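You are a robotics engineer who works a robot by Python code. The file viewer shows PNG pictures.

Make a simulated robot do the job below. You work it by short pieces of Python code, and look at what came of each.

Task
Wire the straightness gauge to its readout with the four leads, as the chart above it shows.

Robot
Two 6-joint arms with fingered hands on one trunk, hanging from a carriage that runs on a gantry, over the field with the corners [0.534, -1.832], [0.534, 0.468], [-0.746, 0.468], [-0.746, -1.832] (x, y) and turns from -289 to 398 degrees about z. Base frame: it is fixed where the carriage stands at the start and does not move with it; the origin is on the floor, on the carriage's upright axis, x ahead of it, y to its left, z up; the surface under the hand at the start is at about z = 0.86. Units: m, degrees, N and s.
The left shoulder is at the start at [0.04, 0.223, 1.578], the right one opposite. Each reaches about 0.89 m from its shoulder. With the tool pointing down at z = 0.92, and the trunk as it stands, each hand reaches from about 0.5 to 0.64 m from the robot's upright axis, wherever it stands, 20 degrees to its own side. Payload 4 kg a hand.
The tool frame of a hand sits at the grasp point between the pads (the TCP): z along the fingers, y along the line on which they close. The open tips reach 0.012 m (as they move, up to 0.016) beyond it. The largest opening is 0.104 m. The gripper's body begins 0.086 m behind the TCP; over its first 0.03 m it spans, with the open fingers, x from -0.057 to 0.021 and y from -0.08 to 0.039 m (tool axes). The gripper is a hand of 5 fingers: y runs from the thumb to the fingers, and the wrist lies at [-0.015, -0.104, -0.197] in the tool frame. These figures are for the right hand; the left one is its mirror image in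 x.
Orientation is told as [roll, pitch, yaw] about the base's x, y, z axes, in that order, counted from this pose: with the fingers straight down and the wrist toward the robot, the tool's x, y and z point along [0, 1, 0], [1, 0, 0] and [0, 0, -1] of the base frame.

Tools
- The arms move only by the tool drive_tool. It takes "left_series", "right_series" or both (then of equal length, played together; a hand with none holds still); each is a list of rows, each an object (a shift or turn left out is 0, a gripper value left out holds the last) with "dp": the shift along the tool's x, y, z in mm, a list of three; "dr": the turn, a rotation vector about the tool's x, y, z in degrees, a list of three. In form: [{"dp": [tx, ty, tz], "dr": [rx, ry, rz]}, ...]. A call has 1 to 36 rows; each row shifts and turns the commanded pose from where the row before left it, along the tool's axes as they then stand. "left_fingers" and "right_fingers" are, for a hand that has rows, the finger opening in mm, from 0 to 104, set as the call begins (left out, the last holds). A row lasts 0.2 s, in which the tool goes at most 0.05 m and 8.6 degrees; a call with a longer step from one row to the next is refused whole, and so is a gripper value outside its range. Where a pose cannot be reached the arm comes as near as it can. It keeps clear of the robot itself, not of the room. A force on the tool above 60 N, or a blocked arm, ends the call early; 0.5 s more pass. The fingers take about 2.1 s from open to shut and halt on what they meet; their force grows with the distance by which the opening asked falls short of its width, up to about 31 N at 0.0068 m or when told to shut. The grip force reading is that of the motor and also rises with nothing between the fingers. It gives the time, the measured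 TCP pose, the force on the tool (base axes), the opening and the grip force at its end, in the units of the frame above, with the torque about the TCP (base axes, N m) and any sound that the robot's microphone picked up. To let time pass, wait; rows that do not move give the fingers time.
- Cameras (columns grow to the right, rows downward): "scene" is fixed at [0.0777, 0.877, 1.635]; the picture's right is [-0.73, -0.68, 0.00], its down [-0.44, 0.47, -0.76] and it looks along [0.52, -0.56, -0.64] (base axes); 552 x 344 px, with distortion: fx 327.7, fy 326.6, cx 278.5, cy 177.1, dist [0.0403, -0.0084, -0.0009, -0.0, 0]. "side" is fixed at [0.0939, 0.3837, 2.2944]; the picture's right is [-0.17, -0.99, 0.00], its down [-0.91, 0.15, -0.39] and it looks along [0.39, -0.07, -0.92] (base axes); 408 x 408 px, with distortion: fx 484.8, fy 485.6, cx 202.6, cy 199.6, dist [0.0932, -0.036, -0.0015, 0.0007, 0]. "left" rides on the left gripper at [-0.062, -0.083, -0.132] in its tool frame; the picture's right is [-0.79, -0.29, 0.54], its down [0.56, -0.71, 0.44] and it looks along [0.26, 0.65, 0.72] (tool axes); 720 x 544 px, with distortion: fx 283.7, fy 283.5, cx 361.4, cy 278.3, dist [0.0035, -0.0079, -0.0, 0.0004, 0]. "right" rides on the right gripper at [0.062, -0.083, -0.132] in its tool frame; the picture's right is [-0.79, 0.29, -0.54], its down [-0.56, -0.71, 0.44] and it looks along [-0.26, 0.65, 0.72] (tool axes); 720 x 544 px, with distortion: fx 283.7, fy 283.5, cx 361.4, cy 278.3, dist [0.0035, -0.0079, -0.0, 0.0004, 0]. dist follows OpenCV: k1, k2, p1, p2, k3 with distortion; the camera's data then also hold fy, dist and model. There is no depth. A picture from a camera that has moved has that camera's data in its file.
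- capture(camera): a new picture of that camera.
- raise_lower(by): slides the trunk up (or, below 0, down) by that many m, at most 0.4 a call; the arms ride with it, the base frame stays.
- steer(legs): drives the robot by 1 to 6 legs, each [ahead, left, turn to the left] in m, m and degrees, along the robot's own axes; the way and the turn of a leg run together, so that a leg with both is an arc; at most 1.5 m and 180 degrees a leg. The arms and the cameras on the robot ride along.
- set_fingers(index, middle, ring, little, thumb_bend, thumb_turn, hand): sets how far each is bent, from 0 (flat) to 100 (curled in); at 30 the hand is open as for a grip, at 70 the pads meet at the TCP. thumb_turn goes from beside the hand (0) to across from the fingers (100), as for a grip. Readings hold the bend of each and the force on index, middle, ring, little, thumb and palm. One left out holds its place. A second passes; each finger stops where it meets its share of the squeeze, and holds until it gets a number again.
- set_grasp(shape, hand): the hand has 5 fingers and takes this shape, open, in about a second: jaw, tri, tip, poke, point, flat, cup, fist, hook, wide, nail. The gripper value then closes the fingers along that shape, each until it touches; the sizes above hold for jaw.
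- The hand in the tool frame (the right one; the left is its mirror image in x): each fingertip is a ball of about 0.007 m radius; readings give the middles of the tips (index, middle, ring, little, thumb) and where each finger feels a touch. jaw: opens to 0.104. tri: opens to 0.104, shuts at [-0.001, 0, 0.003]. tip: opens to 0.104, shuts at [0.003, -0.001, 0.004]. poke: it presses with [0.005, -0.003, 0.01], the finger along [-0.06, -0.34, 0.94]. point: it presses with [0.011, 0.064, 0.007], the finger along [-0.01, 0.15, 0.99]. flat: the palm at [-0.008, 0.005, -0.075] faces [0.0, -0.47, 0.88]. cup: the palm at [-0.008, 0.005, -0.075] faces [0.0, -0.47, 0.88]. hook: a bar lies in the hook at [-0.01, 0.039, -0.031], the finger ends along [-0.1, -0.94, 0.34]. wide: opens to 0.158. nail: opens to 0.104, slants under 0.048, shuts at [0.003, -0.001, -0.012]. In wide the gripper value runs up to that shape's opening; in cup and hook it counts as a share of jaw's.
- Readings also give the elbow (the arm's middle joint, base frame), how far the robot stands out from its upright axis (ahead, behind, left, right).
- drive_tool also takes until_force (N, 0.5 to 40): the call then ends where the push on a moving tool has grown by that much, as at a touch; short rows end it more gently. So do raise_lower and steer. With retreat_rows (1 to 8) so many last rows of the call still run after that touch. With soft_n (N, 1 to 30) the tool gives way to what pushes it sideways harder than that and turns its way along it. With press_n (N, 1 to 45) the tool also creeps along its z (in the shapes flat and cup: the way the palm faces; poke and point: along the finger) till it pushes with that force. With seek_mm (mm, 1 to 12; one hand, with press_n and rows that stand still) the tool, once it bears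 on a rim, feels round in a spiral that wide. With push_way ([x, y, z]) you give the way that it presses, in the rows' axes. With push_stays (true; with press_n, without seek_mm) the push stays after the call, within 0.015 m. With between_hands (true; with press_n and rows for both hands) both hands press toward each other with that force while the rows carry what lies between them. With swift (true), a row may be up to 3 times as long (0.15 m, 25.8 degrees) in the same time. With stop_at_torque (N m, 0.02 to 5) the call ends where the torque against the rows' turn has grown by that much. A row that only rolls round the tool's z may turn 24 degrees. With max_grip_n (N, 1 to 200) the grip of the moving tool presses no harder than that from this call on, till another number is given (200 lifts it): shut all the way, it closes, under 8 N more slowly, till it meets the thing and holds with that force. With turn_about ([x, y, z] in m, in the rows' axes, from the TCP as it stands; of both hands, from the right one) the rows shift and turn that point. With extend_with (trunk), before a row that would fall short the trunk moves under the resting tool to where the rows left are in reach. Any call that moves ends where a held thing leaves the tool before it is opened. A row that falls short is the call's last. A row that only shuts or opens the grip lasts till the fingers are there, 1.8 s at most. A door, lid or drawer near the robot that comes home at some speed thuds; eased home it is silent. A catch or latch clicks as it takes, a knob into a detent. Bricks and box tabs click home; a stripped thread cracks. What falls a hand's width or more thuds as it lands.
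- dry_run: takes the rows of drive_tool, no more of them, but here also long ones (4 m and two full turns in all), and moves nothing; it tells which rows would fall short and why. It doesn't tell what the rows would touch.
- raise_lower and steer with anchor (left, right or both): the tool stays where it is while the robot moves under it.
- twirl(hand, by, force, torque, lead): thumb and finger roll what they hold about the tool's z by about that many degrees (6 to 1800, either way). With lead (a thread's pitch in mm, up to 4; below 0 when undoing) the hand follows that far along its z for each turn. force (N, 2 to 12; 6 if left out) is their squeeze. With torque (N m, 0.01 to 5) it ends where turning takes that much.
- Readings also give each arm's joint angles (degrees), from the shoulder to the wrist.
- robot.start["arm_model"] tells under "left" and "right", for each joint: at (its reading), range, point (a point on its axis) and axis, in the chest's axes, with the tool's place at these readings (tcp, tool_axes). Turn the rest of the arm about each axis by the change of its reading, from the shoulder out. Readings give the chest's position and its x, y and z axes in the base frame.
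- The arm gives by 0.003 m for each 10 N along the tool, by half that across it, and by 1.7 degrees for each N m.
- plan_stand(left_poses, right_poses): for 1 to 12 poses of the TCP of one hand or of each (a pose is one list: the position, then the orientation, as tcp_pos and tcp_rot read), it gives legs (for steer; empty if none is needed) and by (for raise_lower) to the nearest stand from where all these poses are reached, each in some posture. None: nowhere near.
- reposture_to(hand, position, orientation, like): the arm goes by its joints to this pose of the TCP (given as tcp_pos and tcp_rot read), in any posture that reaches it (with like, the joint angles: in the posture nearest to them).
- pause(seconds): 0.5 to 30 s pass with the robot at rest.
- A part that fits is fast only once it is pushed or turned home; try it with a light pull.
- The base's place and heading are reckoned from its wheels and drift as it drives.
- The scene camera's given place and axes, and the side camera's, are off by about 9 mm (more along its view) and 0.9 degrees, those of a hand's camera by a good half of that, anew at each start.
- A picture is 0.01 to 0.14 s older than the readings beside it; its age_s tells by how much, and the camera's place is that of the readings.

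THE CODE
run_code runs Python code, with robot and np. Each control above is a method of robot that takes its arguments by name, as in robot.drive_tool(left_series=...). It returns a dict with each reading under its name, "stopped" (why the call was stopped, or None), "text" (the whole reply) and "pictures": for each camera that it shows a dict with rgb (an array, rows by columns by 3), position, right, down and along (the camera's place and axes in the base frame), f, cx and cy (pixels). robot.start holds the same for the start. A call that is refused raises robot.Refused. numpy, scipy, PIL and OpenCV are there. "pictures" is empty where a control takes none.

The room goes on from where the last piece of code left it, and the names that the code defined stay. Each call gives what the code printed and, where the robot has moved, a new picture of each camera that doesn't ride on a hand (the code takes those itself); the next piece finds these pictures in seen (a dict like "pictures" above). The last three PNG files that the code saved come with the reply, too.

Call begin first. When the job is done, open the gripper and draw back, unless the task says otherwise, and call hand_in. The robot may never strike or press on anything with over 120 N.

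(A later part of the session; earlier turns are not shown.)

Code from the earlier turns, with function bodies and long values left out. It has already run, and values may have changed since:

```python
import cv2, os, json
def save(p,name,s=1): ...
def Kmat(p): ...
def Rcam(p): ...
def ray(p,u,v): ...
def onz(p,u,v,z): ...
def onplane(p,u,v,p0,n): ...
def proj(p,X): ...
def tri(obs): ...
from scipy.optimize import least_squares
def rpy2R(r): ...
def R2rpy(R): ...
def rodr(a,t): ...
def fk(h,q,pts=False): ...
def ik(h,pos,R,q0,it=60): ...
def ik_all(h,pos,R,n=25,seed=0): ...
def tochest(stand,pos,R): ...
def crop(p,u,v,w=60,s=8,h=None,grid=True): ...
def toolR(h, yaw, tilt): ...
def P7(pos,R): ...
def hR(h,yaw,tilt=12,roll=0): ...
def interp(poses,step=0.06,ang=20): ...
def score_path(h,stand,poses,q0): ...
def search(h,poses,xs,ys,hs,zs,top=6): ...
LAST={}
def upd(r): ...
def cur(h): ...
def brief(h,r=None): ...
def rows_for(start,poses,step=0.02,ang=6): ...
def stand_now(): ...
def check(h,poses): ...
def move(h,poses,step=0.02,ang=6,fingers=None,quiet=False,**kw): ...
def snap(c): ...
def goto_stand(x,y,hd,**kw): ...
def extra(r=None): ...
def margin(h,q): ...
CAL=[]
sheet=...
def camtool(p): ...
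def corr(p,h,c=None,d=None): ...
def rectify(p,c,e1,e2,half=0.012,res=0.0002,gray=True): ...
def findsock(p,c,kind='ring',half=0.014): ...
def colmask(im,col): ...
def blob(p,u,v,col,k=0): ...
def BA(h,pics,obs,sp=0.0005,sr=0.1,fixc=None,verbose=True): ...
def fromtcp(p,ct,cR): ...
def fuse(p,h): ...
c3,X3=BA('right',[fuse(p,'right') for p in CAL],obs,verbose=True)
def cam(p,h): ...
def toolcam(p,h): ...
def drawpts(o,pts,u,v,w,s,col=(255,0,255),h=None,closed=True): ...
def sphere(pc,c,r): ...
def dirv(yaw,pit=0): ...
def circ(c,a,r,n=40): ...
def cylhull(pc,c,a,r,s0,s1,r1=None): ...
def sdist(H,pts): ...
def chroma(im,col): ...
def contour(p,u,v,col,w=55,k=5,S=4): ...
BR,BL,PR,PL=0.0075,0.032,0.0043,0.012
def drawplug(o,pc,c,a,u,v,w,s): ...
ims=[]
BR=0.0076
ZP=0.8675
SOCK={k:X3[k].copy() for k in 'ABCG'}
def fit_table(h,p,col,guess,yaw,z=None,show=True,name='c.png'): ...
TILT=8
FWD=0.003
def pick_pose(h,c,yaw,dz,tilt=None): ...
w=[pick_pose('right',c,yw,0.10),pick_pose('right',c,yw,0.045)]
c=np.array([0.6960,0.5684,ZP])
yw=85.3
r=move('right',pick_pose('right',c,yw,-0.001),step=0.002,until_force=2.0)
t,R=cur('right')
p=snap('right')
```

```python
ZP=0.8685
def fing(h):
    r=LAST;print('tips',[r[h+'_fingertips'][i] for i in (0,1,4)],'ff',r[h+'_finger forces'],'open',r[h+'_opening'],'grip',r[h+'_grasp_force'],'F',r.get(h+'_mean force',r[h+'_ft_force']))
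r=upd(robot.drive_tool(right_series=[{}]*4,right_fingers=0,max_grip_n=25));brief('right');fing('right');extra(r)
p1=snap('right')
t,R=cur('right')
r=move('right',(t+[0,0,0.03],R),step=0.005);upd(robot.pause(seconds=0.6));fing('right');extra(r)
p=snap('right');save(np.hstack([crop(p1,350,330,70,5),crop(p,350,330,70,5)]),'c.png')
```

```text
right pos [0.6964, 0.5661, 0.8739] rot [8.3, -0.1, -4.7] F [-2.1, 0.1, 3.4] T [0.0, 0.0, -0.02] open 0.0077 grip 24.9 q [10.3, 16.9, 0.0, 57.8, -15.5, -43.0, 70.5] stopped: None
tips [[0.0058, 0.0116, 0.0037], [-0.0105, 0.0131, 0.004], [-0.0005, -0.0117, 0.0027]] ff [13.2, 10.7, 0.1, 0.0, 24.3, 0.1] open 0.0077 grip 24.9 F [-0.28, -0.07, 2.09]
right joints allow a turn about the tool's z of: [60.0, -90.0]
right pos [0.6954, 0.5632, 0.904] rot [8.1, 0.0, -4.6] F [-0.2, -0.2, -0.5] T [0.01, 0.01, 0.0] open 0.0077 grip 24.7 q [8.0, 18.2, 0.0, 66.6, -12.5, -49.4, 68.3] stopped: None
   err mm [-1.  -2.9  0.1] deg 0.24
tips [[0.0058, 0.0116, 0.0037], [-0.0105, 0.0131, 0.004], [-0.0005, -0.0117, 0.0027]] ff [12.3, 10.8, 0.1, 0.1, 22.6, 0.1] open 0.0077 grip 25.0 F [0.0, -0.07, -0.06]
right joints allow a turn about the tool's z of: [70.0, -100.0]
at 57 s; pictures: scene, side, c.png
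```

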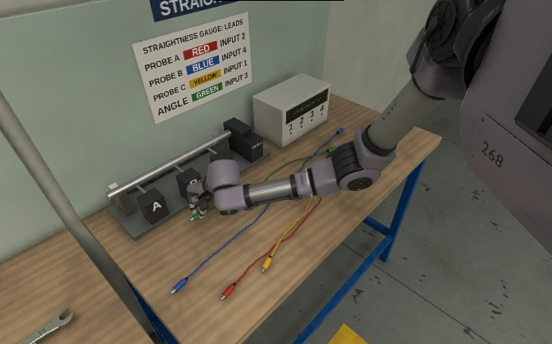

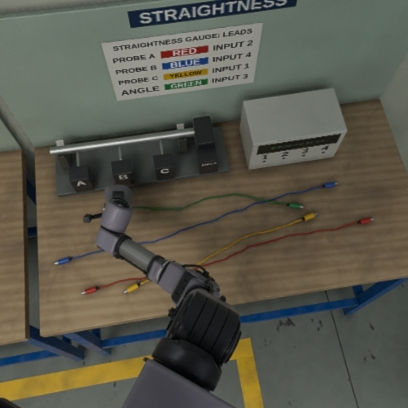

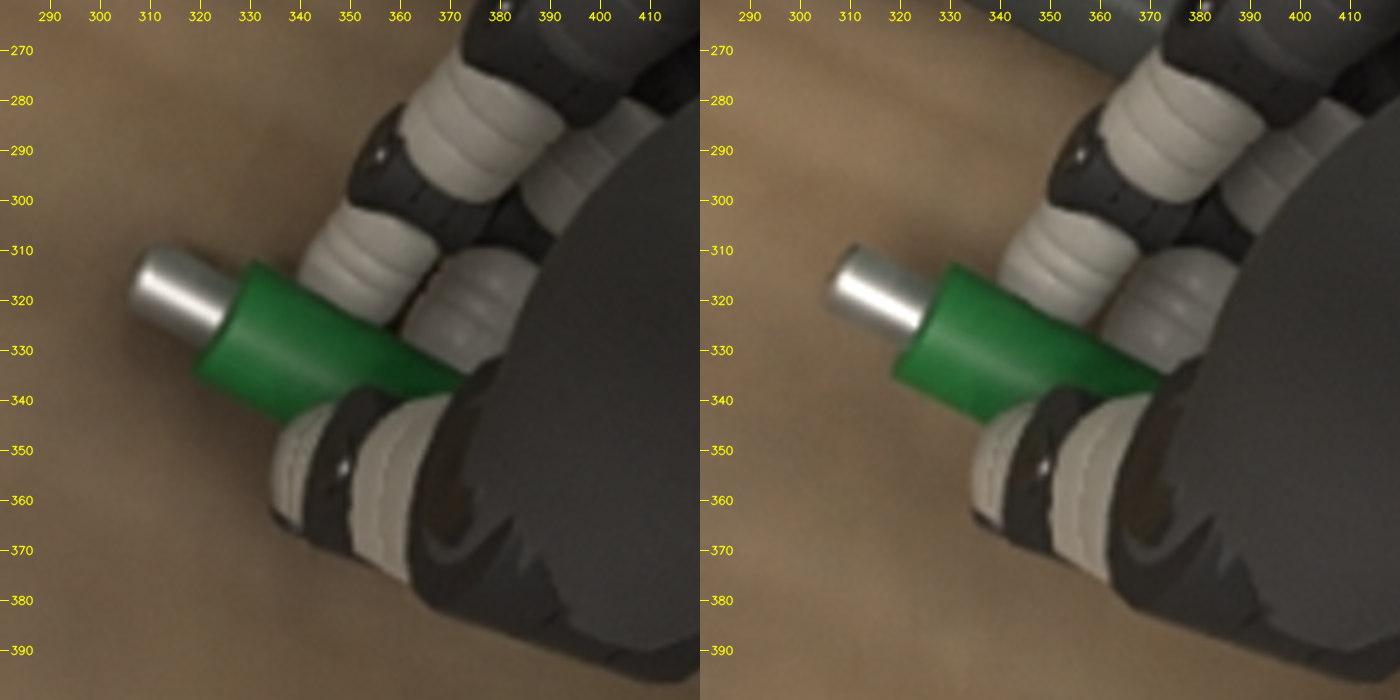

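```python
def fit_hand(h,p,col,tips=None,prior=None,show='c.png',ymode=True):
    pc=toolcam(p,h);sg=1 if h=='right' else -1
    tips=np.array(tips if tips is not None else LAST[h+'_fingertips'])
    th=np.radians(TILT);a0=np.array([sg*np.cos(th),0,np.sin(th)]);c0=a0*FWD+np.array([0,0,0.0053])
    if prior is not None: c0,a0=prior
    u,v=proj(pc,c0+a0*0.012)[0];ct_=contour(p,u,v,col)
    # drop points that border the thumb
    T=tips[4];H1=cv2.convexHull(np.r_[sphere(pc,T,0.0095),sphere(pc,T+np.array([0,-0.012,-0.016]),0.012),sphere(pc,T+np.array([-sg*0.004,-0.015,-0.04]),0.017)].astype(np.float32))[:,0,:].astype(float)
    s_ax=proj(pc,c0-a0*0.009)[0]
    keep=(sdist(H1,ct_)>0.5)&(sg*(ct_[:,0]-s_ax[0])<0);pts=ct_[keep]
    def un(x): 
        a=np.array([sg*1.0,x[3]*10,x[4]*10]);return x[:3],a/np.linalg.norm(a)
    def res(x):
        c,a=un(x);e=sdist(cylhull(pc,c,a,BR,-BL/2+0.0002,BL/2-0.0002),pts)/0.5/np.sqrt(max(1,len(pts)/25))
        def dist(t): d=t-c;return np.linalg.norm(d-a*(d@a))
        di,dm,dt=dist(tips[0]),dist(tips[1]),dist(tips[4])
        return np.r_[e,((di+dm)/2-dt-DOFF[0])/0.0006,(di-dm-DOFF[1])/0.0005,(c-c0)/0.004,(a-a0)/0.12]
    s_=least_squares(res,np.r_[c0,a0[1]/abs(a0[0])/10,a0[2]/abs(a0[0])/10],loss='soft_l1',f_scale=1.0,x_scale=0.001,jac='3-point')
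    c,a=un(s_.x)
    def dist(t): d=t-c;return np.linalg.norm(d-a*(d@a))
    print('in hand c',(c*1000).round(1),'axis yaw',np.degrees(np.arctan2(a[1],abs(a[0]))).round(1),'tilt',np.degrees(np.arctan2(a[2],abs(a[0]))).round(1),'tip',((c+a*(BL/2+PL))*1000).round(1),'dists',[round(dist(tips[i])*1000,1) for i in (0,1,4)],'px',np.abs(sdist(cylhull(pc,c,a,BR,-BL/2,BL/2),pts)).mean().round(2))
    if show:
        u,v=proj(pc,c+a*0.008)[0];o=crop(p,u,v,50,8);drawplug(o,pc,c,a,u,v,50,8)
        for q in pts: drawpts(o,[q,q+0.1],u,v,50,8,(255,255,255))
        save(o,show)
    return c,a
DOFF=[0,0]
def fit_grasped_on_table(h,p,col,c,yw,tips):
    pc=cam(p,h);tc=toolcam(p,h);sg=1 if h=='right' else -1;tips=np.array(tips)
    u,v=proj(pc,c+dirv(yw)*0.012)[0];ct_=contour(p,u,v,col);T=tips[4]
    H1=cv2.convexHull(np.r_[sphere(tc,T,0.0095),sphere(tc,T+np.array([0,-0.012,-0.016]),0.012),sphere(tc,T+np.array([-sg*0.004,-0.015,-0.04]),0.017)].astype(np.float32))[:,0,:].astype(float)
    s_ax=proj(pc,c-dirv(yw)*0.009)[0];pts=ct_[(sdist(H1,ct_)>0.5)&(sg*(ct_[:,0]-s_ax[0])<0)]
    f=lambda x: sdist(cylhull(pc,np.array([x[0],x[1],ZP]),dirv(x[2]*1000),BR,-BL/2+0.0002,BL/2-0.0002),pts)
    x=least_squares(f,[c[0],c[1],yw/1000],loss='soft_l1',f_scale=0.5,x_scale=0.001,jac='3-point').x
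    t,R=p['tcp'];cc=R.T@(np.array([x[0],x[1],ZP])-t);a=R.T@dirv(x[2]*1000)
    def dist(t): d=t-cc;return np.linalg.norm(d-a*(d@a))
    print('on table c',(cc*1000).round(1),'axis yaw',np.degrees(np.arctan2(a[1],abs(a[0]))).round(1),'tilt',np.degrees(np.arctan2(a[2],abs(a[0]))).round(1),'tip',((cc+a*(BL/2+PL))*1000).round(1),'dists',[round(dist(tips[i])*1000,1) for i in (0,1,4)])
    return cc,a
G0=fit_grasped_on_table('right',p1,'g',c,yw,LAST['right_fingertips'])
G1=fit_hand('right',p,'g')
```

```text
on table c [ 2.4 -0.5  5.8] axis yaw 0.4 tilt 8.3 tip [30.1 -0.3  9.9] dists [np.float64(12.3), np.float64(13.7), np.float64(11.5)]
in hand c [2.4 0.4 7.6] axis yaw 1.8 tilt 13.0 tip [29.6  1.3 13.9] dists [np.float64(12.0), np.float64(13.1), np.float64(12.7)] px 0.2
at 57 s; pictures: c.png
```

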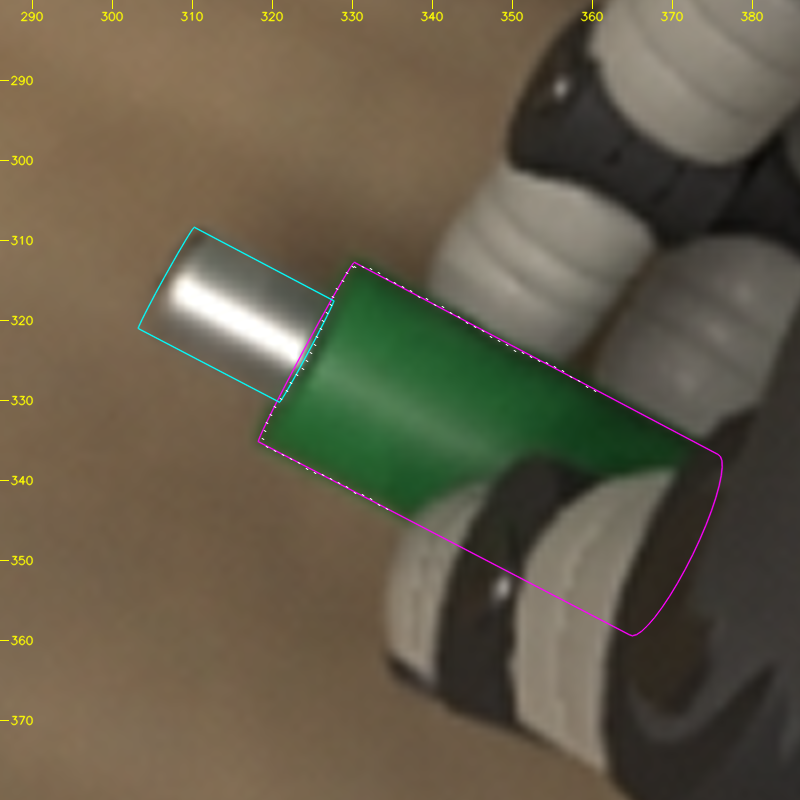

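```python
def ins_pose(h,G,S,gap,roll=20,off=(0,0,0),yaw=0):
    c,a=G;R=hR(h,yaw,TILT,roll);n=dirv(yaw);b=R@a;ax=np.cross(b,n);sn=np.linalg.norm(ax)
    if sn>1e-9: R=rodr(ax/sn,np.arcsin(sn))@R
    return (np.array(S)-n*gap+np.array(off)-R@(c+a*(BL/2+PL)),R)
def tipnow(h,G):
    t,R=cur(h);c,a=G;b=R@a
    return t+R@(c+a*(BL/2+PL)),np.degrees([np.arctan2(b[1],b[0]),np.arcsin(b[2])])
G=G0;S=SOCK['G']
t,R=cur('right')
w=[(t+[-0.01,0,0.045],R),(np.array([0.66,0.42,0.96]),hR('right',40,TILT,10)),ins_pose('right',G,S,0.06,off=(0,0,0.03)),ins_pose('right',G,S,0.04)]
print(check('right',w+[ins_pose('right',G,S,-0.013)]))
print(robot.dry_run(right_series=rows_for(cur('right'),w+[ins_pose('right',G,S,-0.013)],0.05,15))['text'][:400])
```

```text
(np.float64(19.970683442728472), array([ -2.,  48.,   0.,  55.,  34., -68., 127.]))
every row is in reach
right fingertips at the last pose, as now bent (base frame): [[0.762, 0.237, 0.904], [0.746, 0.237, 0.901], [0.719, 0.231, 0.97], [0.702, 0.231, 0.973], [0.755, 0.259, 0.912]]
at 57 s; pictures: scene, side
```

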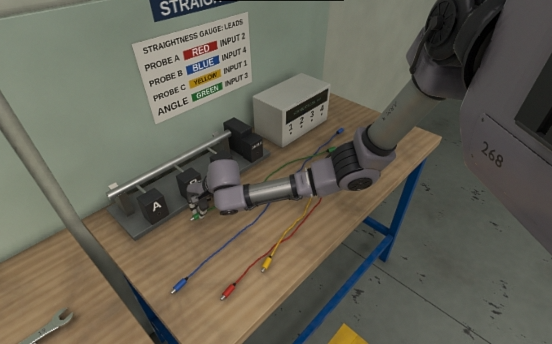

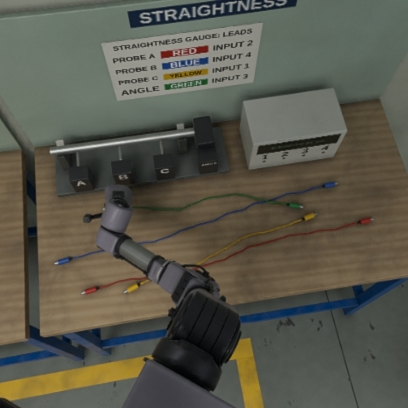

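```python
r=move('right',w,step=0.015,ang=4);upd(robot.pause(seconds=0.8));fing('right');print(tipnow('right',G),S)
def look(h,G,S,name='c.png',kind='ring'):
    p=snap(h);pc=cam(p,h);tc=toolcam(p,h);c,a=G
    u,v=(proj(pc,S)[0]+proj(tc,c)[0])/2;w_,s_=75,6
    o=crop(p,u,v,w_,s_);drawplug(o,tc,c,a,u,v,w_,s_);drawpts(o,proj(pc,circ(S,np.array([1.,0,0]),0.0052)),u,v,w_,s_,(255,255,0))
    uv,mx,X=findsock(p,S,kind,0.012);print('socket seen',X,'diff mm',((X-S)*1000).round(1),'score',round(mx,2))
    save(o,name);return p,uv,mx
p,uv,mx=look('right',G,S);save(p,'r.png',1.5)
```

```text
right pos [0.7019, 0.2469, 0.9109] rot [8.3, 20.0, -89.6] F [0.8, 0.2, -0.4] T [0.01, -0.02, 0.03] open 0.0074 grip 24.7 q [-17.8, 50.2, 0.0, 73.1, 36.9, -68.6, 140.2] stopped: None
   err mm [-0.3  1.7 -2. ] deg 0.14
tips [[0.006, 0.0107, 0.0047], [-0.0097, 0.0117, 0.0036], [-0.0005, -0.0117, 0.0027]] ff [12.8, 9.9, 0.0, 0.0, 22.2, 0.1] open 0.0074 grip 25.3 F [0.04, 0.35, -0.15]
(array([0.7331, 0.2489, 0.9061]), array([ 0.0611, -0.1227])) [0.7735 0.2475 0.908 ]
socket seen [0.7735 0.2485 0.9072] diff mm [ 0.   1.  -0.8] score 0.18
at 64 s; pictures: scene, side, c.png, r.png
```

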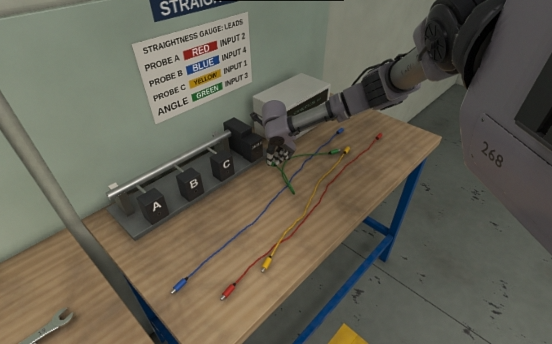

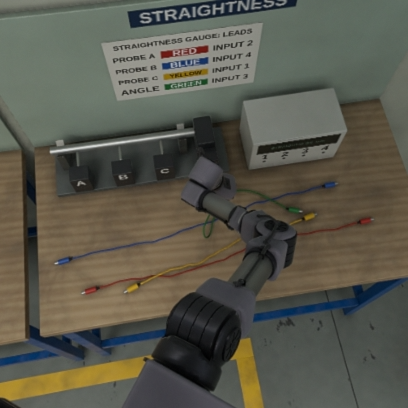

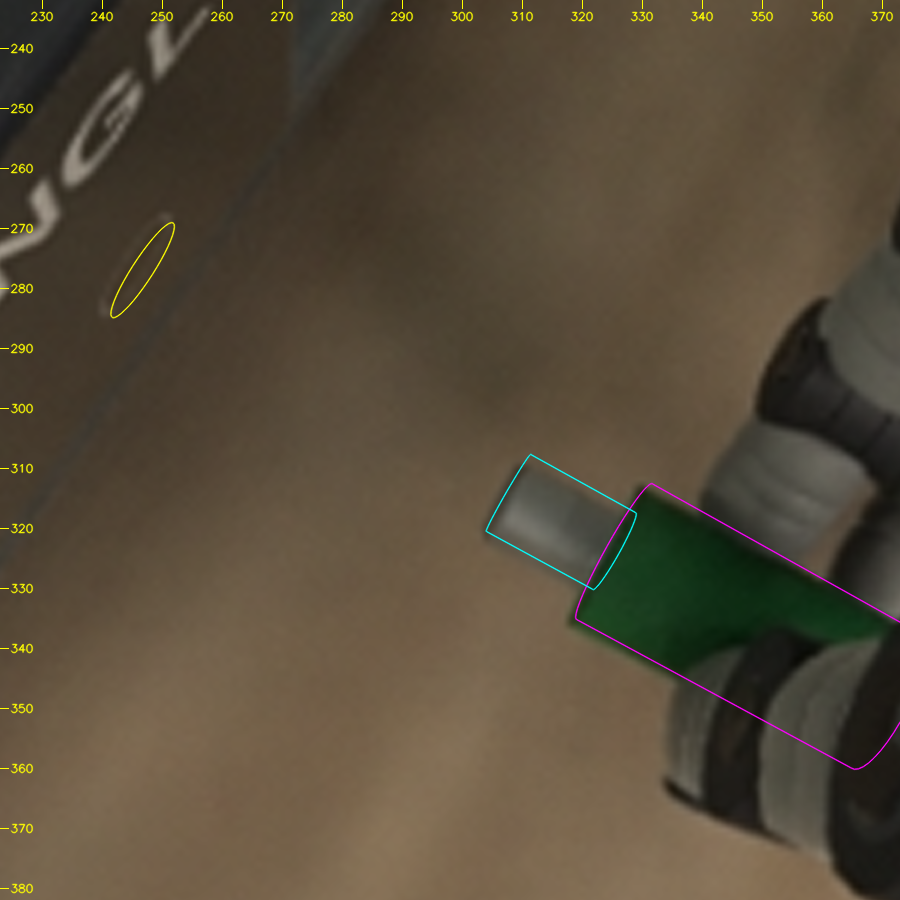

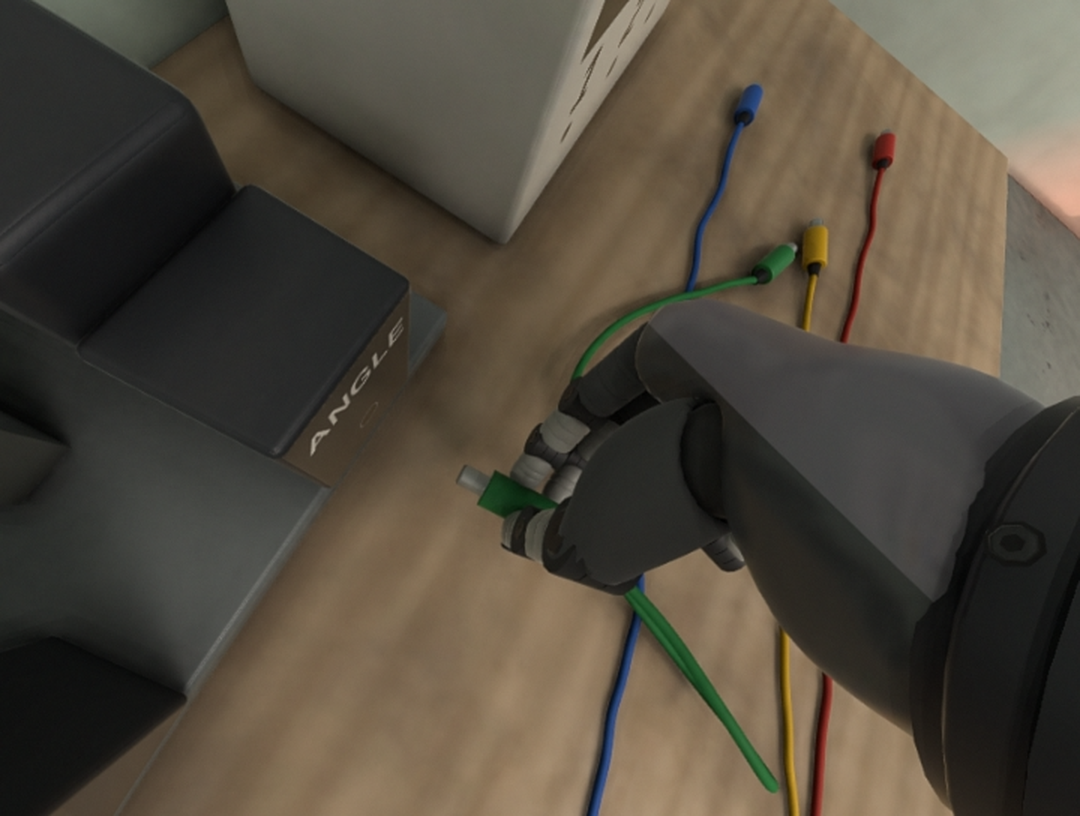

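```python
def state(h,G,S):
    tp,an=tipnow(h,G);print('tip-socket mm',((tp-S)*1000).round(1),'ang',an.round(1),'F',LAST.get(h+'_mean force'),LAST[h+'_ft_force'],'T',LAST[h+'_wrist_torque'],'ff',LAST[h+'_finger forces'])
def settle(h,pose,n=2,tol=0.0008):
    for k in range(n):
        t,R=cur(h)
        if np.linalg.norm(t-pose[0])<tol: break
        move(h,pose,step=0.006,quiet=True);upd(robot.pause(seconds=0.5))
def push(h,d,force,step=0.001,n=None,**kw):
    t,R=cur(h);n=np.array([1.,0,0]) if n is None else n
    k=int(np.ceil(abs(d)/step));row={'dp':(R.T@n*d/k*1000).tolist()}
    a={h+'_series':[row]*k};a.update(kw)
    if force: a['until_force']=force
    r=upd(robot.drive_tool(**a));extra(r);return r
move('right',ins_pose('right',G,S,0.005),step=0.006,quiet=True);upd(robot.pause(seconds=0.5));state('right',G,S)
settle('right',ins_pose('right',G,S,0.005),1);state('right',G,S)
r=push('right',0.019,4.0);state('right',G,S)
upd(robot.pause(seconds=0.5));state('right',G,S)
p,uv,mx=look('right',G,S)
```

```text
tip-socket mm [-4.7 -0.5  0. ] ang [-0.   0.3] F [0.28, 0.29, -0.02] [-0.3, 0.6, -0.4] T [-0.01, 0.03, 0.03] ff [12.8, 9.9, 0.1, 0.1, 22.2, 0.1]
tip-socket mm [-4.7 -0.5  0. ] ang [-0.   0.3] F [0.28, 0.29, -0.02] [-0.3, 0.6, -0.4] T [-0.01, 0.03, 0.03] ff [12.8, 9.9, 0.1, 0.1, 22.2, 0.1]
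right joints allow a turn about the tool's z of: [30.0, -70.0]
stopped in row 9 (right hand): the force on the tool changed by as much as was asked; the commanded pose now lies on the row's line, as far along as the tool got
tip-socket mm [-0.1  0.7 -1.5] ang [ 0. -0.] F [0.28, 0.29, -0.02] [-2.2, 0.0, 0.0] T [0.01, 0.02, 0.02] ff [13.5, 9.5, 0.1, 0.0, 22.3, 0.0]
tip-socket mm [-0.1  0.7 -1.3] ang [-0.   0.1] F [-2.15, -0.26, 0.21] [-2.8, -0.6, -0.6] T [-0.03, 0.08, 0.01] ff [13.3, 9.7, 0.0, 0.0, 22.2, 0.0]
socket seen [0.7735 0.2469 0.9124] diff mm [ 0.  -0.6  4.4] score 0.19
at 70 s; pictures: scene, side, c.png
```

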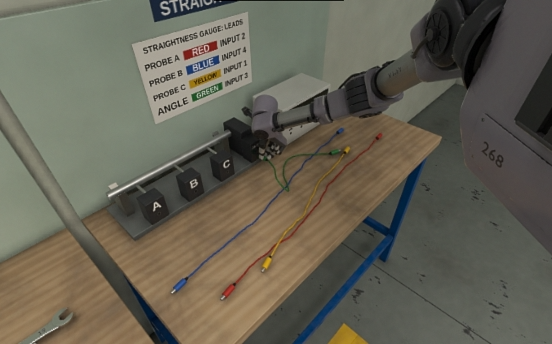

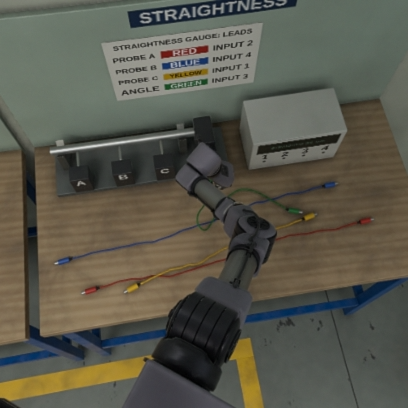

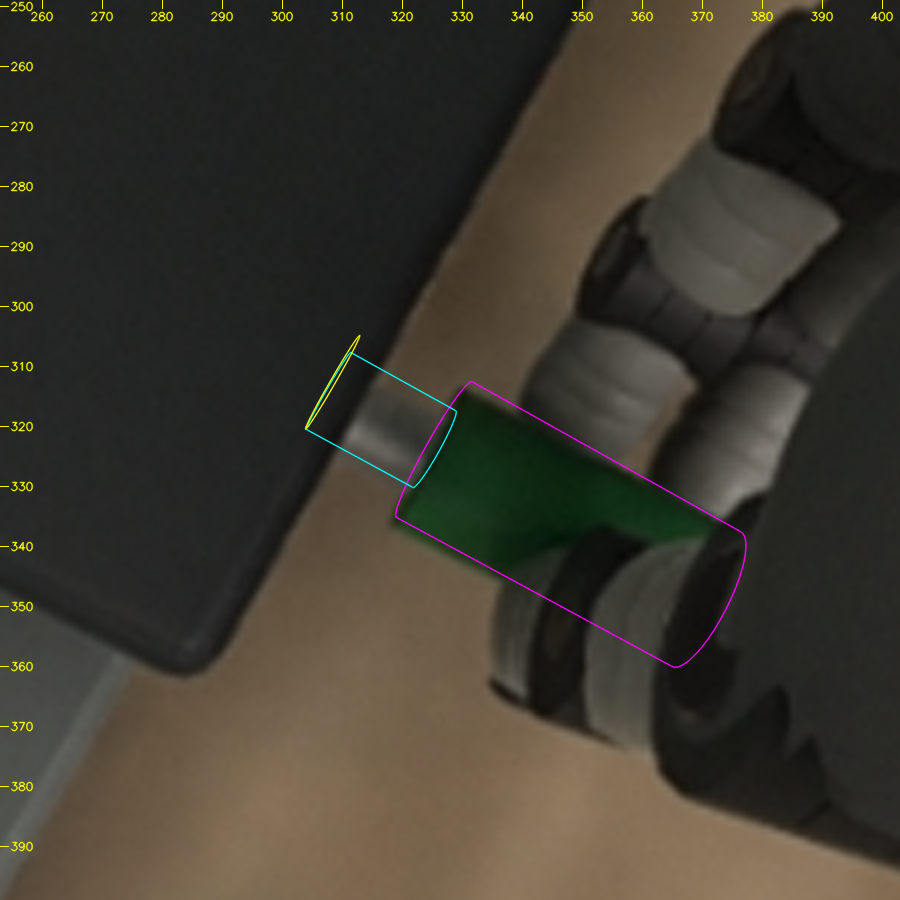

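```python
def seek(h,press=12,mm=4,n=None):
    t,R=cur(h);n=np.array([1.,0,0]) if n is None else n
    r=upd(robot.drive_tool(**{h+'_series':[{}]*3},press_n=press,seek_mm=mm,push_way=(R.T@n).tolist()));extra(r);return r
r=seek('right',12,4);state('right',G,S);fing('right')
p,uv,mx=look('right',G,S)
```

```text
right joints allow a turn about the tool's z of: [30.0, -70.0]
the right tool went since the first touch: [0.0011, 0.0033, 0.0007]
stopped in row 3 (right hand): the held thing left the tool; the commanded pose is now the measured one
tip-socket mm [ 2.1  3.5 -0.3] ang [-0.1  0.2] F [-5.2, -0.16, 0.56] [0.3, 0.5, 0.2] T [-0.02, -0.01, -0.03] ff [0.0, 0.1, 0.0, 0.0, 0.0, 0.0]
tips [[0.0066, 0.0062, 0.0052], [-0.0099, 0.0046, 0.0037], [-0.0002, -0.0059, 0.0037]] ff [0.0, 0.1, 0.0, 0.0, 0.0, 0.0] open 0.0 grip 16.6 F [-5.2, -0.16, 0.56]
socket seen [0.7735 0.2437 0.908 ] diff mm [ 0.  -3.8  0. ] score 0.39
at 81 s; pictures: scene, side, c.png
```

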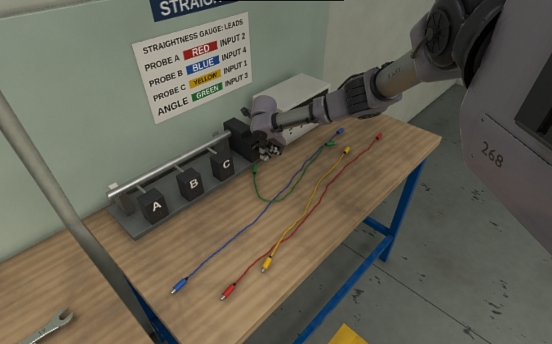

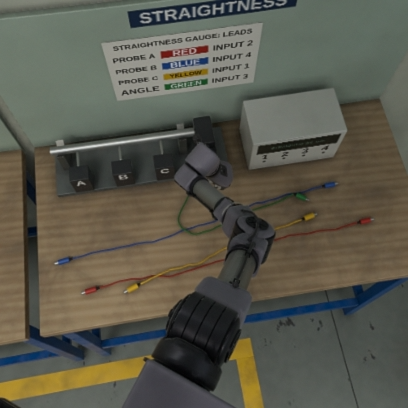

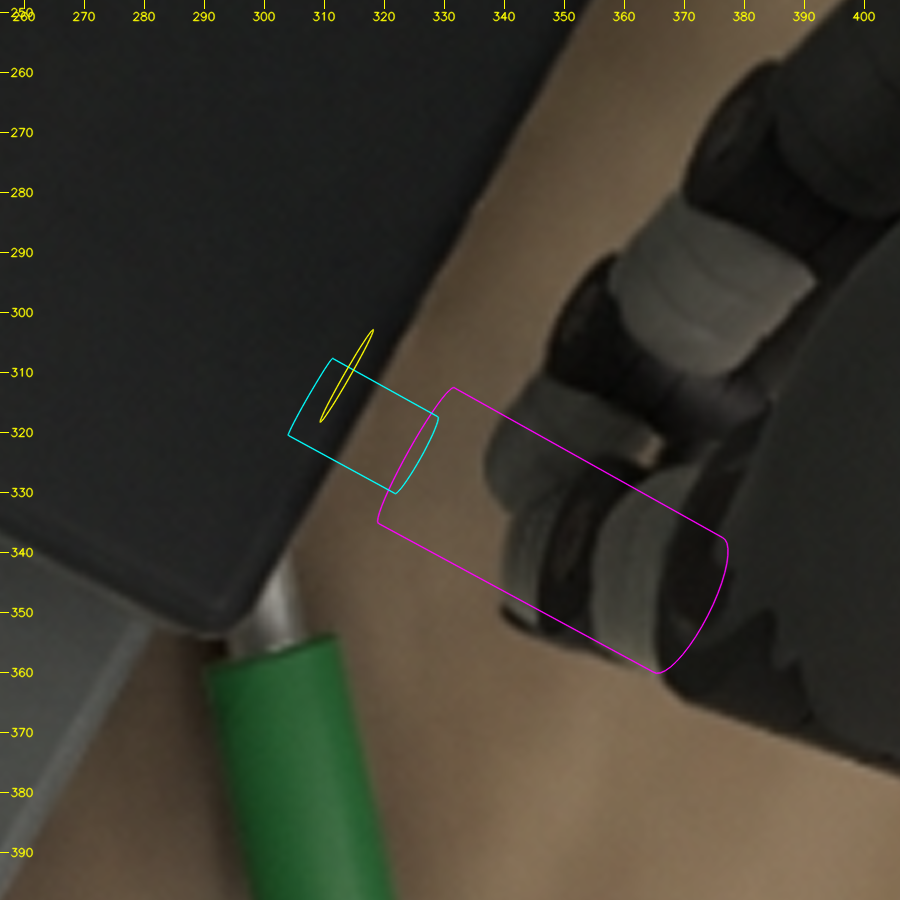

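```python
t,R=cur('right')
move('right',[(t+[-0.03,0,0.01],R),(np.array([0.66,0.29,0.97]),hR('right',15,15,15))],step=0.015,ang=4,fingers=28)
upd(robot.pause(seconds=0.6));p=snap('right');save(p,'r.png',1.5);PA=p
move('right',[(np.array([0.66,0.30,0.99]),hR('right',50,5,0))],step=0.015,ang=4)
upd(robot.pause(seconds=0.6));p=snap('right');save(p,'r2.png',1.5);PB=p
```

```text
right pos [0.6593, 0.2909, 0.9707] rot [15.2, 15.3, -74.9] F [0.4, 0.0, -0.1] T [0.01, 0.02, 0.02] open 0.0281 grip 0.0 q [-37.7, 59.9, 0.0, 100.3, 28.3, -69.1, 157.1] stopped: None
   err mm [-0.7  0.9  0.7] deg 0.36
right pos [0.6592, 0.3005, 0.9881] rot [4.6, -0.1, -40.2] F [0.9, -0.9, -0.8] T [0.01, 0.02, 0.0] open 0.0281 grip 0.1 q [-36.1, 55.7, 0.0, 102.5, 10.6, -72.9, 122.3] stopped: None
   err mm [-0.8  0.5 -1.9] deg 0.46
at 87 s; pictures: scene, side, r.png, r2.png
```

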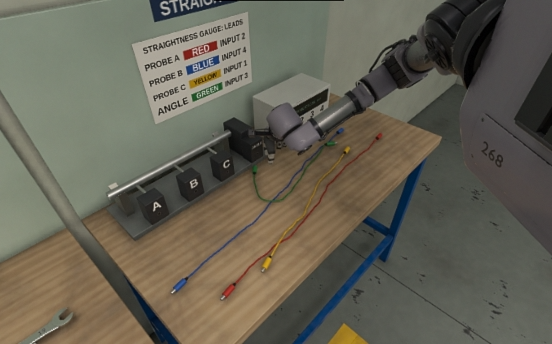

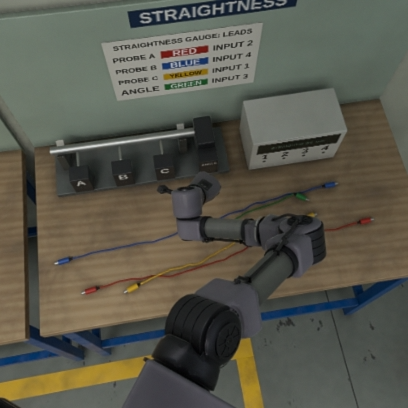

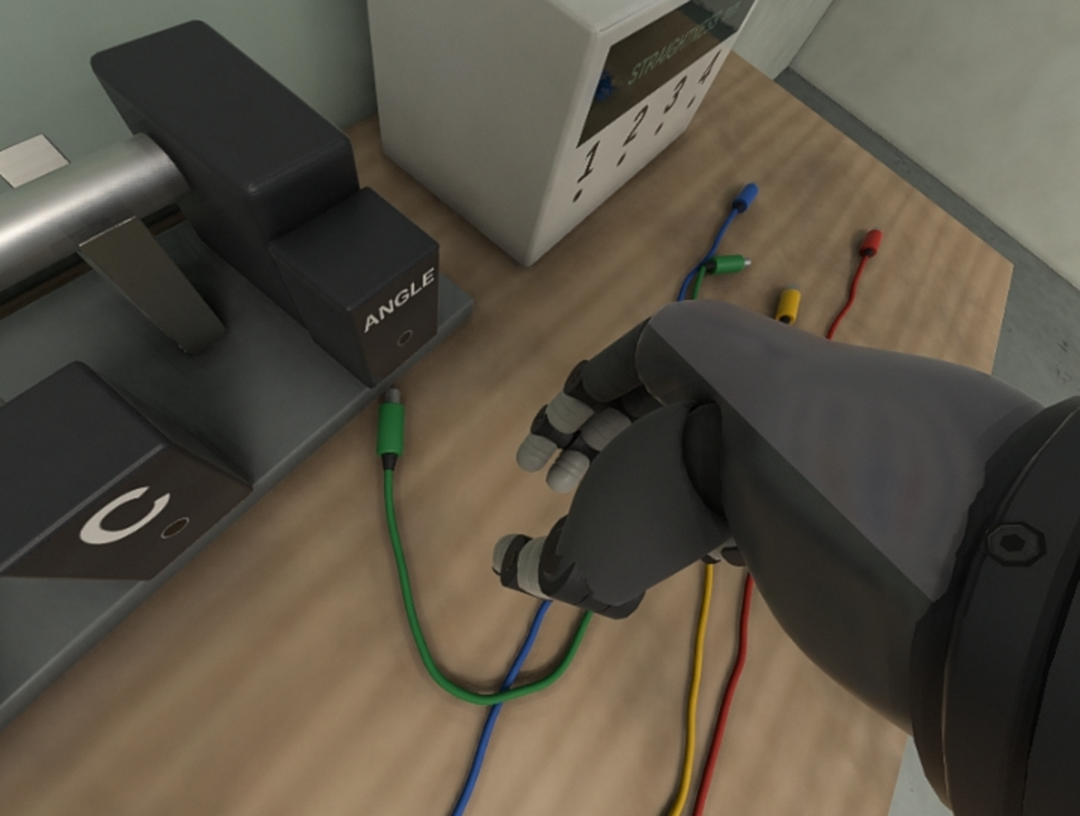

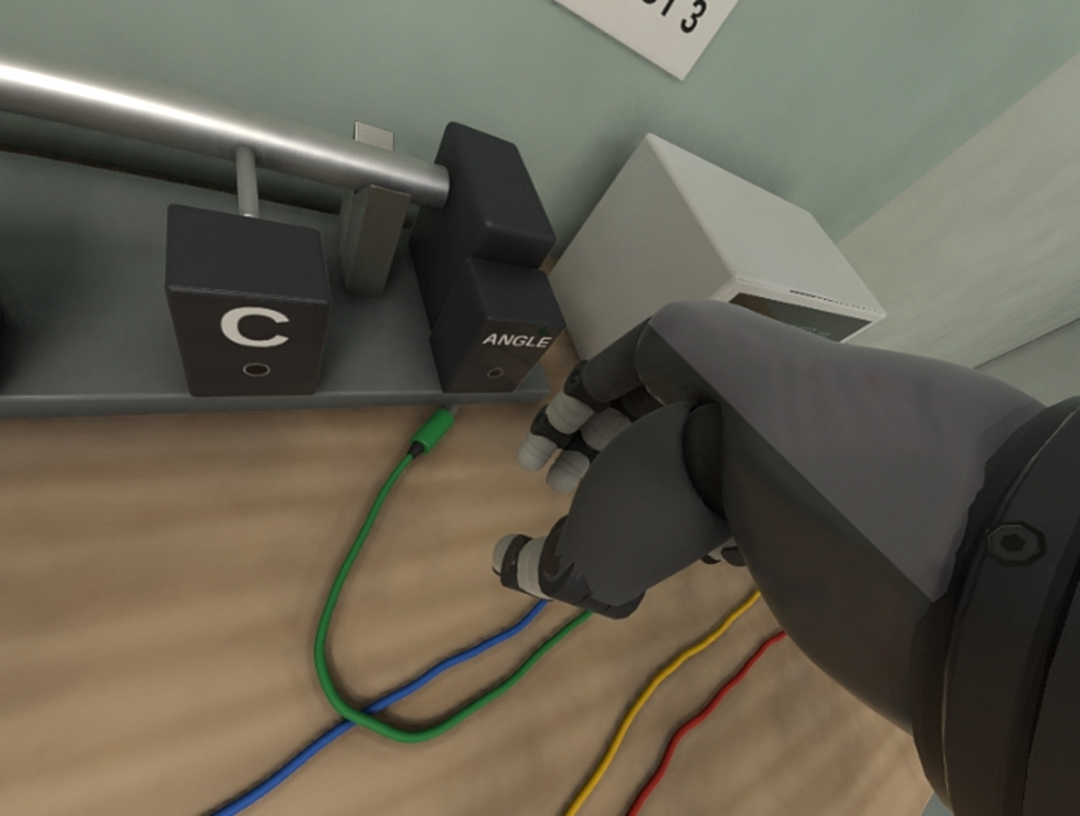

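```python
pa,pb=cam(PA,'right'),cam(PB,'right')
g=onz(pa,391/1.5,428/1.5,ZP);c,yw=fit_table('right',PA,'g',g,-45,show=False);c,yw=fit_table('right',PB,'g',g,-45,show=False)
for uv in [(405,462),(385,495),(360,540),(335,595),(320,650),(332,695),(370,724),(415,738),(470,712),(540,655),(585,615)]: print(uv,onz(pb,uv[0]/1.5,uv[1]/1.5,0.864))
print('blue',[onz(pb,u/1.5,v/1.5,0.864).round(3) for u,v in [(240,803),(300,755),(400,690),(500,635)]])
print('base front top',onz(pb,100/1.5,400/1.5,0.876),onz(pb,400/1.5,396/1.5,0.876),'bottom',onz(pb,100/1.5,414/1.5,0.861))
print('ANGLE top corner',tri([(pa,347/1.5,306/1.5),(pb,483/1.5,318/1.5)]),'housing',tri([(pa,254/1.5,189/1.5),(pb,488/1.5,224/1.5)]))
print('readout corner',tri([(pa,601/1.5,33/1.5),(pb,740/1.5,280/1.5)]))
print('sock',findsock(pa,SOCK['G'])[1:],findsock(pb,SOCK['G'])[1:],findsock(pa,SOCK['C'])[1:],findsock(pb,SOCK['C'])[1:])
```

```text
plug g [0.7528 0.2852 0.8685] -48.1 res 0.3
plug g [0.7521 0.2849 0.8685] -48.2 res 0.58
(405, 462) [0.7316 0.3074 0.864 ]
(385, 495) [0.711  0.3238 0.864 ]
(360, 540) [0.6864 0.342  0.864 ]
(335, 595) [0.6601 0.3584 0.864 ]
(320, 650) [0.6361 0.3682 0.864 ]
(332, 695) [0.6147 0.3653 0.864 ]
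(370, 724) [0.5963 0.3505 0.864 ]
(415, 738) [0.5823 0.3311 0.864 ]
(470, 712) [0.582  0.3007 0.864 ]
(540, 655) [0.5935 0.25   0.864 ]
(585, 615) [0.6046 0.2081 0.864 ]
blue [array([0.588, 0.404, 0.864]), array([0.596, 0.381, 0.864]), array([0.605, 0.334, 0.864]), array([0.612, 0.273, 0.864])]
base front top [0.7767 0.4516 0.876 ] [0.7753 0.3054 0.876 ] bottom [0.7773 0.4546 0.861 ]
ANGLE top corner (array([0.7863, 0.2702, 0.9493]), [0.00022148437106920578, 0.00022148437106936651]) housing (array([0.8311, 0.2685, 0.9824]), [0.00045972129358898685, 0.00045972129358916715])
readout corner (array([0.7761, 0.1067, 1.0242]), [0.00038782819164450176, 0.00038782819164429446])
sock (0.7993504405021667, array([0.7735, 0.2485, 0.911 ])) (0.8191567063331604, array([0.7735, 0.2477, 0.909 ])) (0.8090444803237915, array([0.7739, 0.3875, 0.9112])) (0.8371829390525818, array([0.7739, 0.3871, 0.909 ]))
at 87 s; pictures: none, as the robot has not moved
```

```python
cp=np.array([0.6864,0.342,0.0])
w=[(cp+[-0.02,0,0.96],hR('right',146,0,0)),(cp+[0,0,0.885],hR('right',146,0,0))]
w2=[(np.array([0.64,0.365,0.882]),hR('right',155,0,0)),(np.array([0.60,0.345,0.882]),hR('right',200,0,0))]
print(check('right',w),check('right',w+w2))
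for hd in [20,10,0,-10,-20]: print(hd,check('right',[(np.array([0.68,0.34,0.873]),hR('right',hd,0,0))]))
print(robot.dry_run(right_series=rows_for(cur('right'),w+w2,0.05,15))['text'][:400])
```

```text
(np.float64(11.51502334783471), array([-19.,  52.,   0.,  70.,  87., -27., -41.])) (np.float64(11.51502334783471), array([-16.,  52.,   0.,  67., 103., -60., -99.]))
20 (np.float64(28.359293217677376), array([  4.,  28.,   0.,  58.,  -5., -81., 118.]))
10 (np.float64(28.359293217677376), array([  8.,  28.,   0.,  52.,  -3., -84., 124.]))
0 (np.float64(25.77726782544096), array([ 13.,  28.,   0.,  46.,  -1., -87., 130.]))
-10 (np.float64(23.08444279779623), array([ 19.,  28.,   0.,  37.,   2., -88., 136.]))
-20 (np.float64(13.848704326224237), array([ 28.,  28.,   0.,  24.,   3., -86., 142.]))
every row is in reach
right fingertips at the last pose, as now bent (base frame): [[0.588, 0.362, 0.878], [0.604, 0.368, 0.878], [0.628, 0.346, 0.938], [0.644, 0.351, 0.944], [0.61, 0.324, 0.879]]
at 87 s; pictures: scene, side
```

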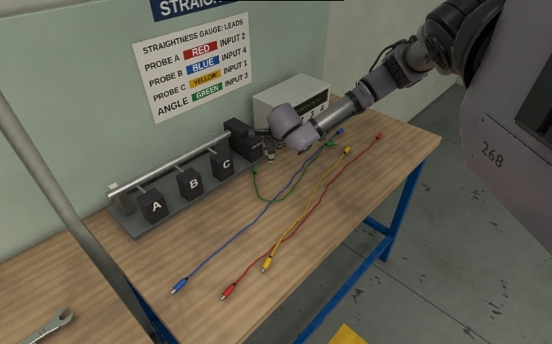

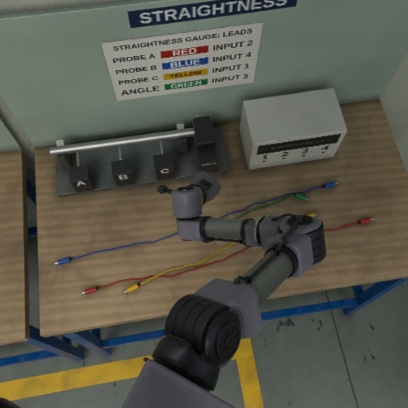

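```python
move('right',w,step=0.015,ang=4,fingers=22)
upd(robot.pause(seconds=0.5));p=snap('right');save(p,'r.png',1.5)
r=push('right',0.02,2.0,step=0.002,n=np.array([0,0,-1.]));brief('right');fing('right')
t,R=cur('right');print([ (t+R@np.array(r['right_fingertips'][i])).round(4) for i in (0,1,4)])
p=snap('right');save(crop(p,350,330,90,5),'c.png')
```

```text
right pos [0.6869, 0.3422, 0.8852] rot [-0.3, -0.3, 56.1] F [-0.2, 0.2, -0.2] T [0.02, 0.0, -0.01] open 0.0191 grip 0.0 q [-18.6, 51.3, 0.0, 70.5, 85.7, -27.1, -41.2] stopped: None
   err mm [0.5 0.2 0.2] deg 0.44
right joints allow a turn about the tool's z of: [0.0, -30.0]
stopped in row 9 (right hand): the force on the tool changed by as much as was asked; the commanded pose now lies on the row's line, as far along as the tool got
right pos [0.6896, 0.3422, 0.8722] rot [-0.4, -0.1, 56.0] F [-0.2, -0.3, 1.0] T [-0.02, 0.06, 0.01] open 0.0192 grip 0.1 q [-15.5, 49.3, 0.0, 66.4, 86.8, -28.5, -45.7] stopped: stopped in row 9 (right hand): the force on the tool changed by as much as was asked; the commanded pose now lies on the row's line, as far along as the tool got
tips [[0.0071, 0.0179, 0.0042], [-0.0101, 0.0178, 0.0041], [0.0, -0.019, 0.0027]] ff [0.0, 0.0, 0.1, 0.0, 0.8, 0.0] open 0.0192 grip 0.1 F [0.03, -0.28, -0.05]
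[array([0.6938, 0.361 , 0.868 ]), array([0.708 , 0.3513, 0.8682]), array([0.679 , 0.3264, 0.8695])]
at 97 s; pictures: scene, side, r.png, c.png
```

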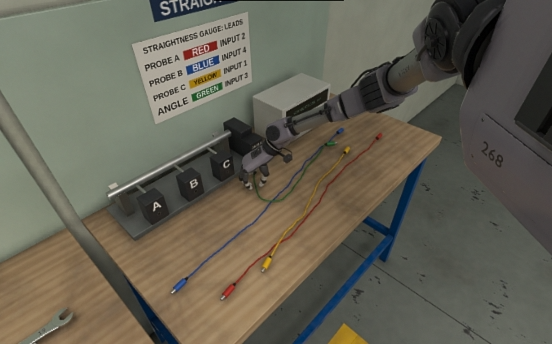

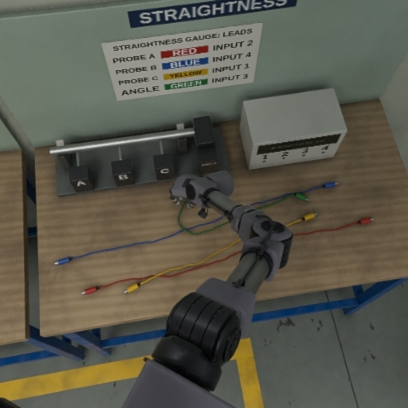

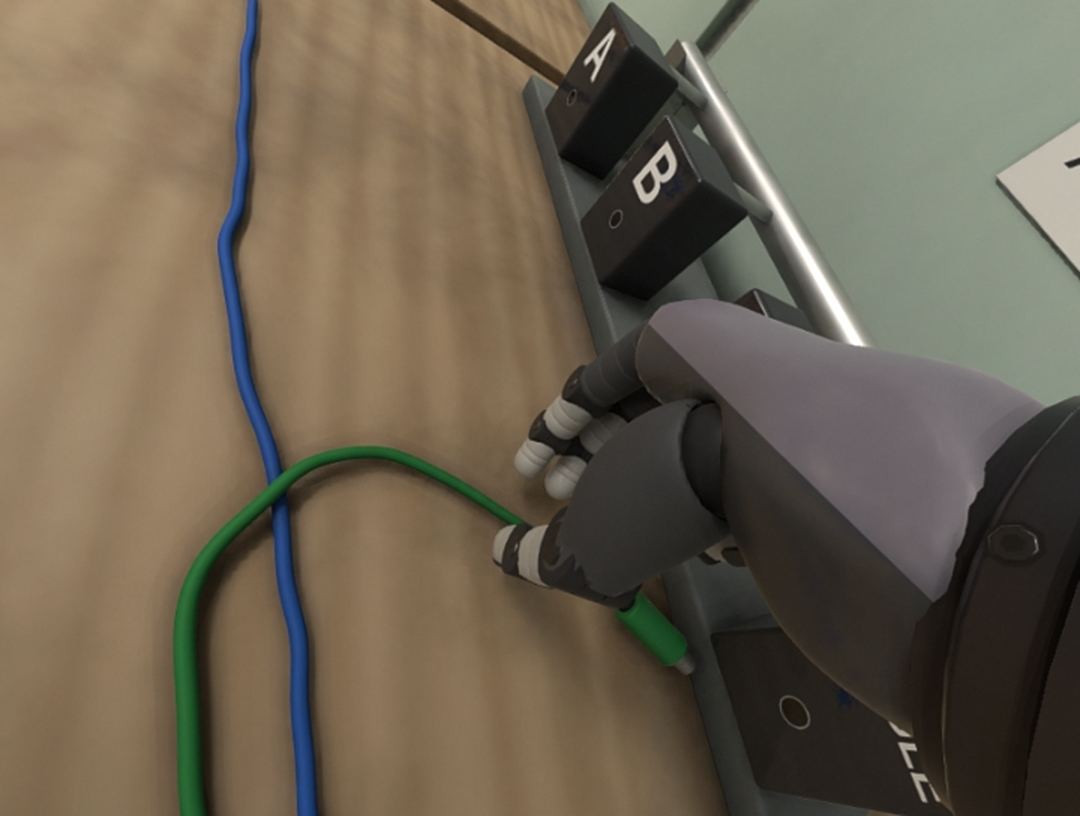

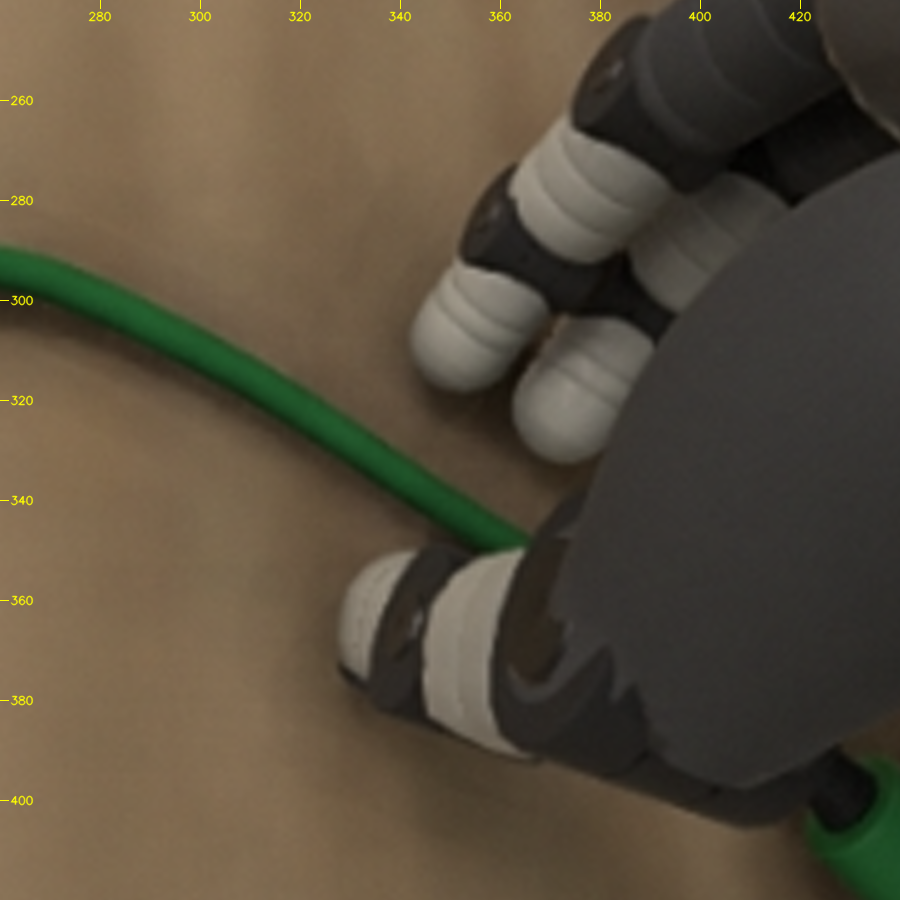

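```python
r=upd(robot.drive_tool(right_series=[{}]*4,right_fingers=0,max_grip_n=8));fing('right');extra(r)
p1=snap('right')
t,R=cur('right')
w2=[(t+[-0.004,0.003,0.002],R),(np.array([0.645,0.362,t[2]+0.006]),hR('right',155,0,0)),(np.array([0.605,0.355,t[2]+0.006]),hR('right',185,0,0))]
r=move('right',w2,step=0.006,ang=3);fing('right');extra(r)
p=snap('right');save(np.hstack([p1['rgb'],p['rgb']]),'r.png')
```

```text
tips [[0.0053, 0.0, 0.0028], [-0.0092, 0.003, 0.005], [-0.0012, -0.0056, 0.0036]] ff [0.1, 0.2, 0.1, 0.1, 0.0, 0.0] open 0.0002 grip 8.2 F [-0.21, -0.16, 1.63]
right joints allow a turn about the tool's z of: [0.0, -30.0]
right pos [0.6061, 0.3551, 0.8784] rot [-0.2, -0.1, 95.4] F [-0.2, -0.2, 0.6] T [-0.01, 0.02, -0.02] open 0.0002 grip 8.5 q [-19.5, 52.3, 0.0, 71.9, 103.0, -47.9, -85.5] stopped: None
   err mm [ 1.1  0.1 -1.9] deg 0.46
tips [[0.0051, -0.0009, 0.0032], [-0.0098, -0.0001, 0.0044], [-0.0023, -0.0049, 0.0035]] ff [0.0, 0.0, 0.1, 0.1, 0.1, 0.0] open 0.0002 grip 8.5 F [-0.21, -0.16, 1.63]
right joints allow a turn about the tool's z of: [30.0, -100.0]
at 103 s; pictures: scene, side, r.png
```

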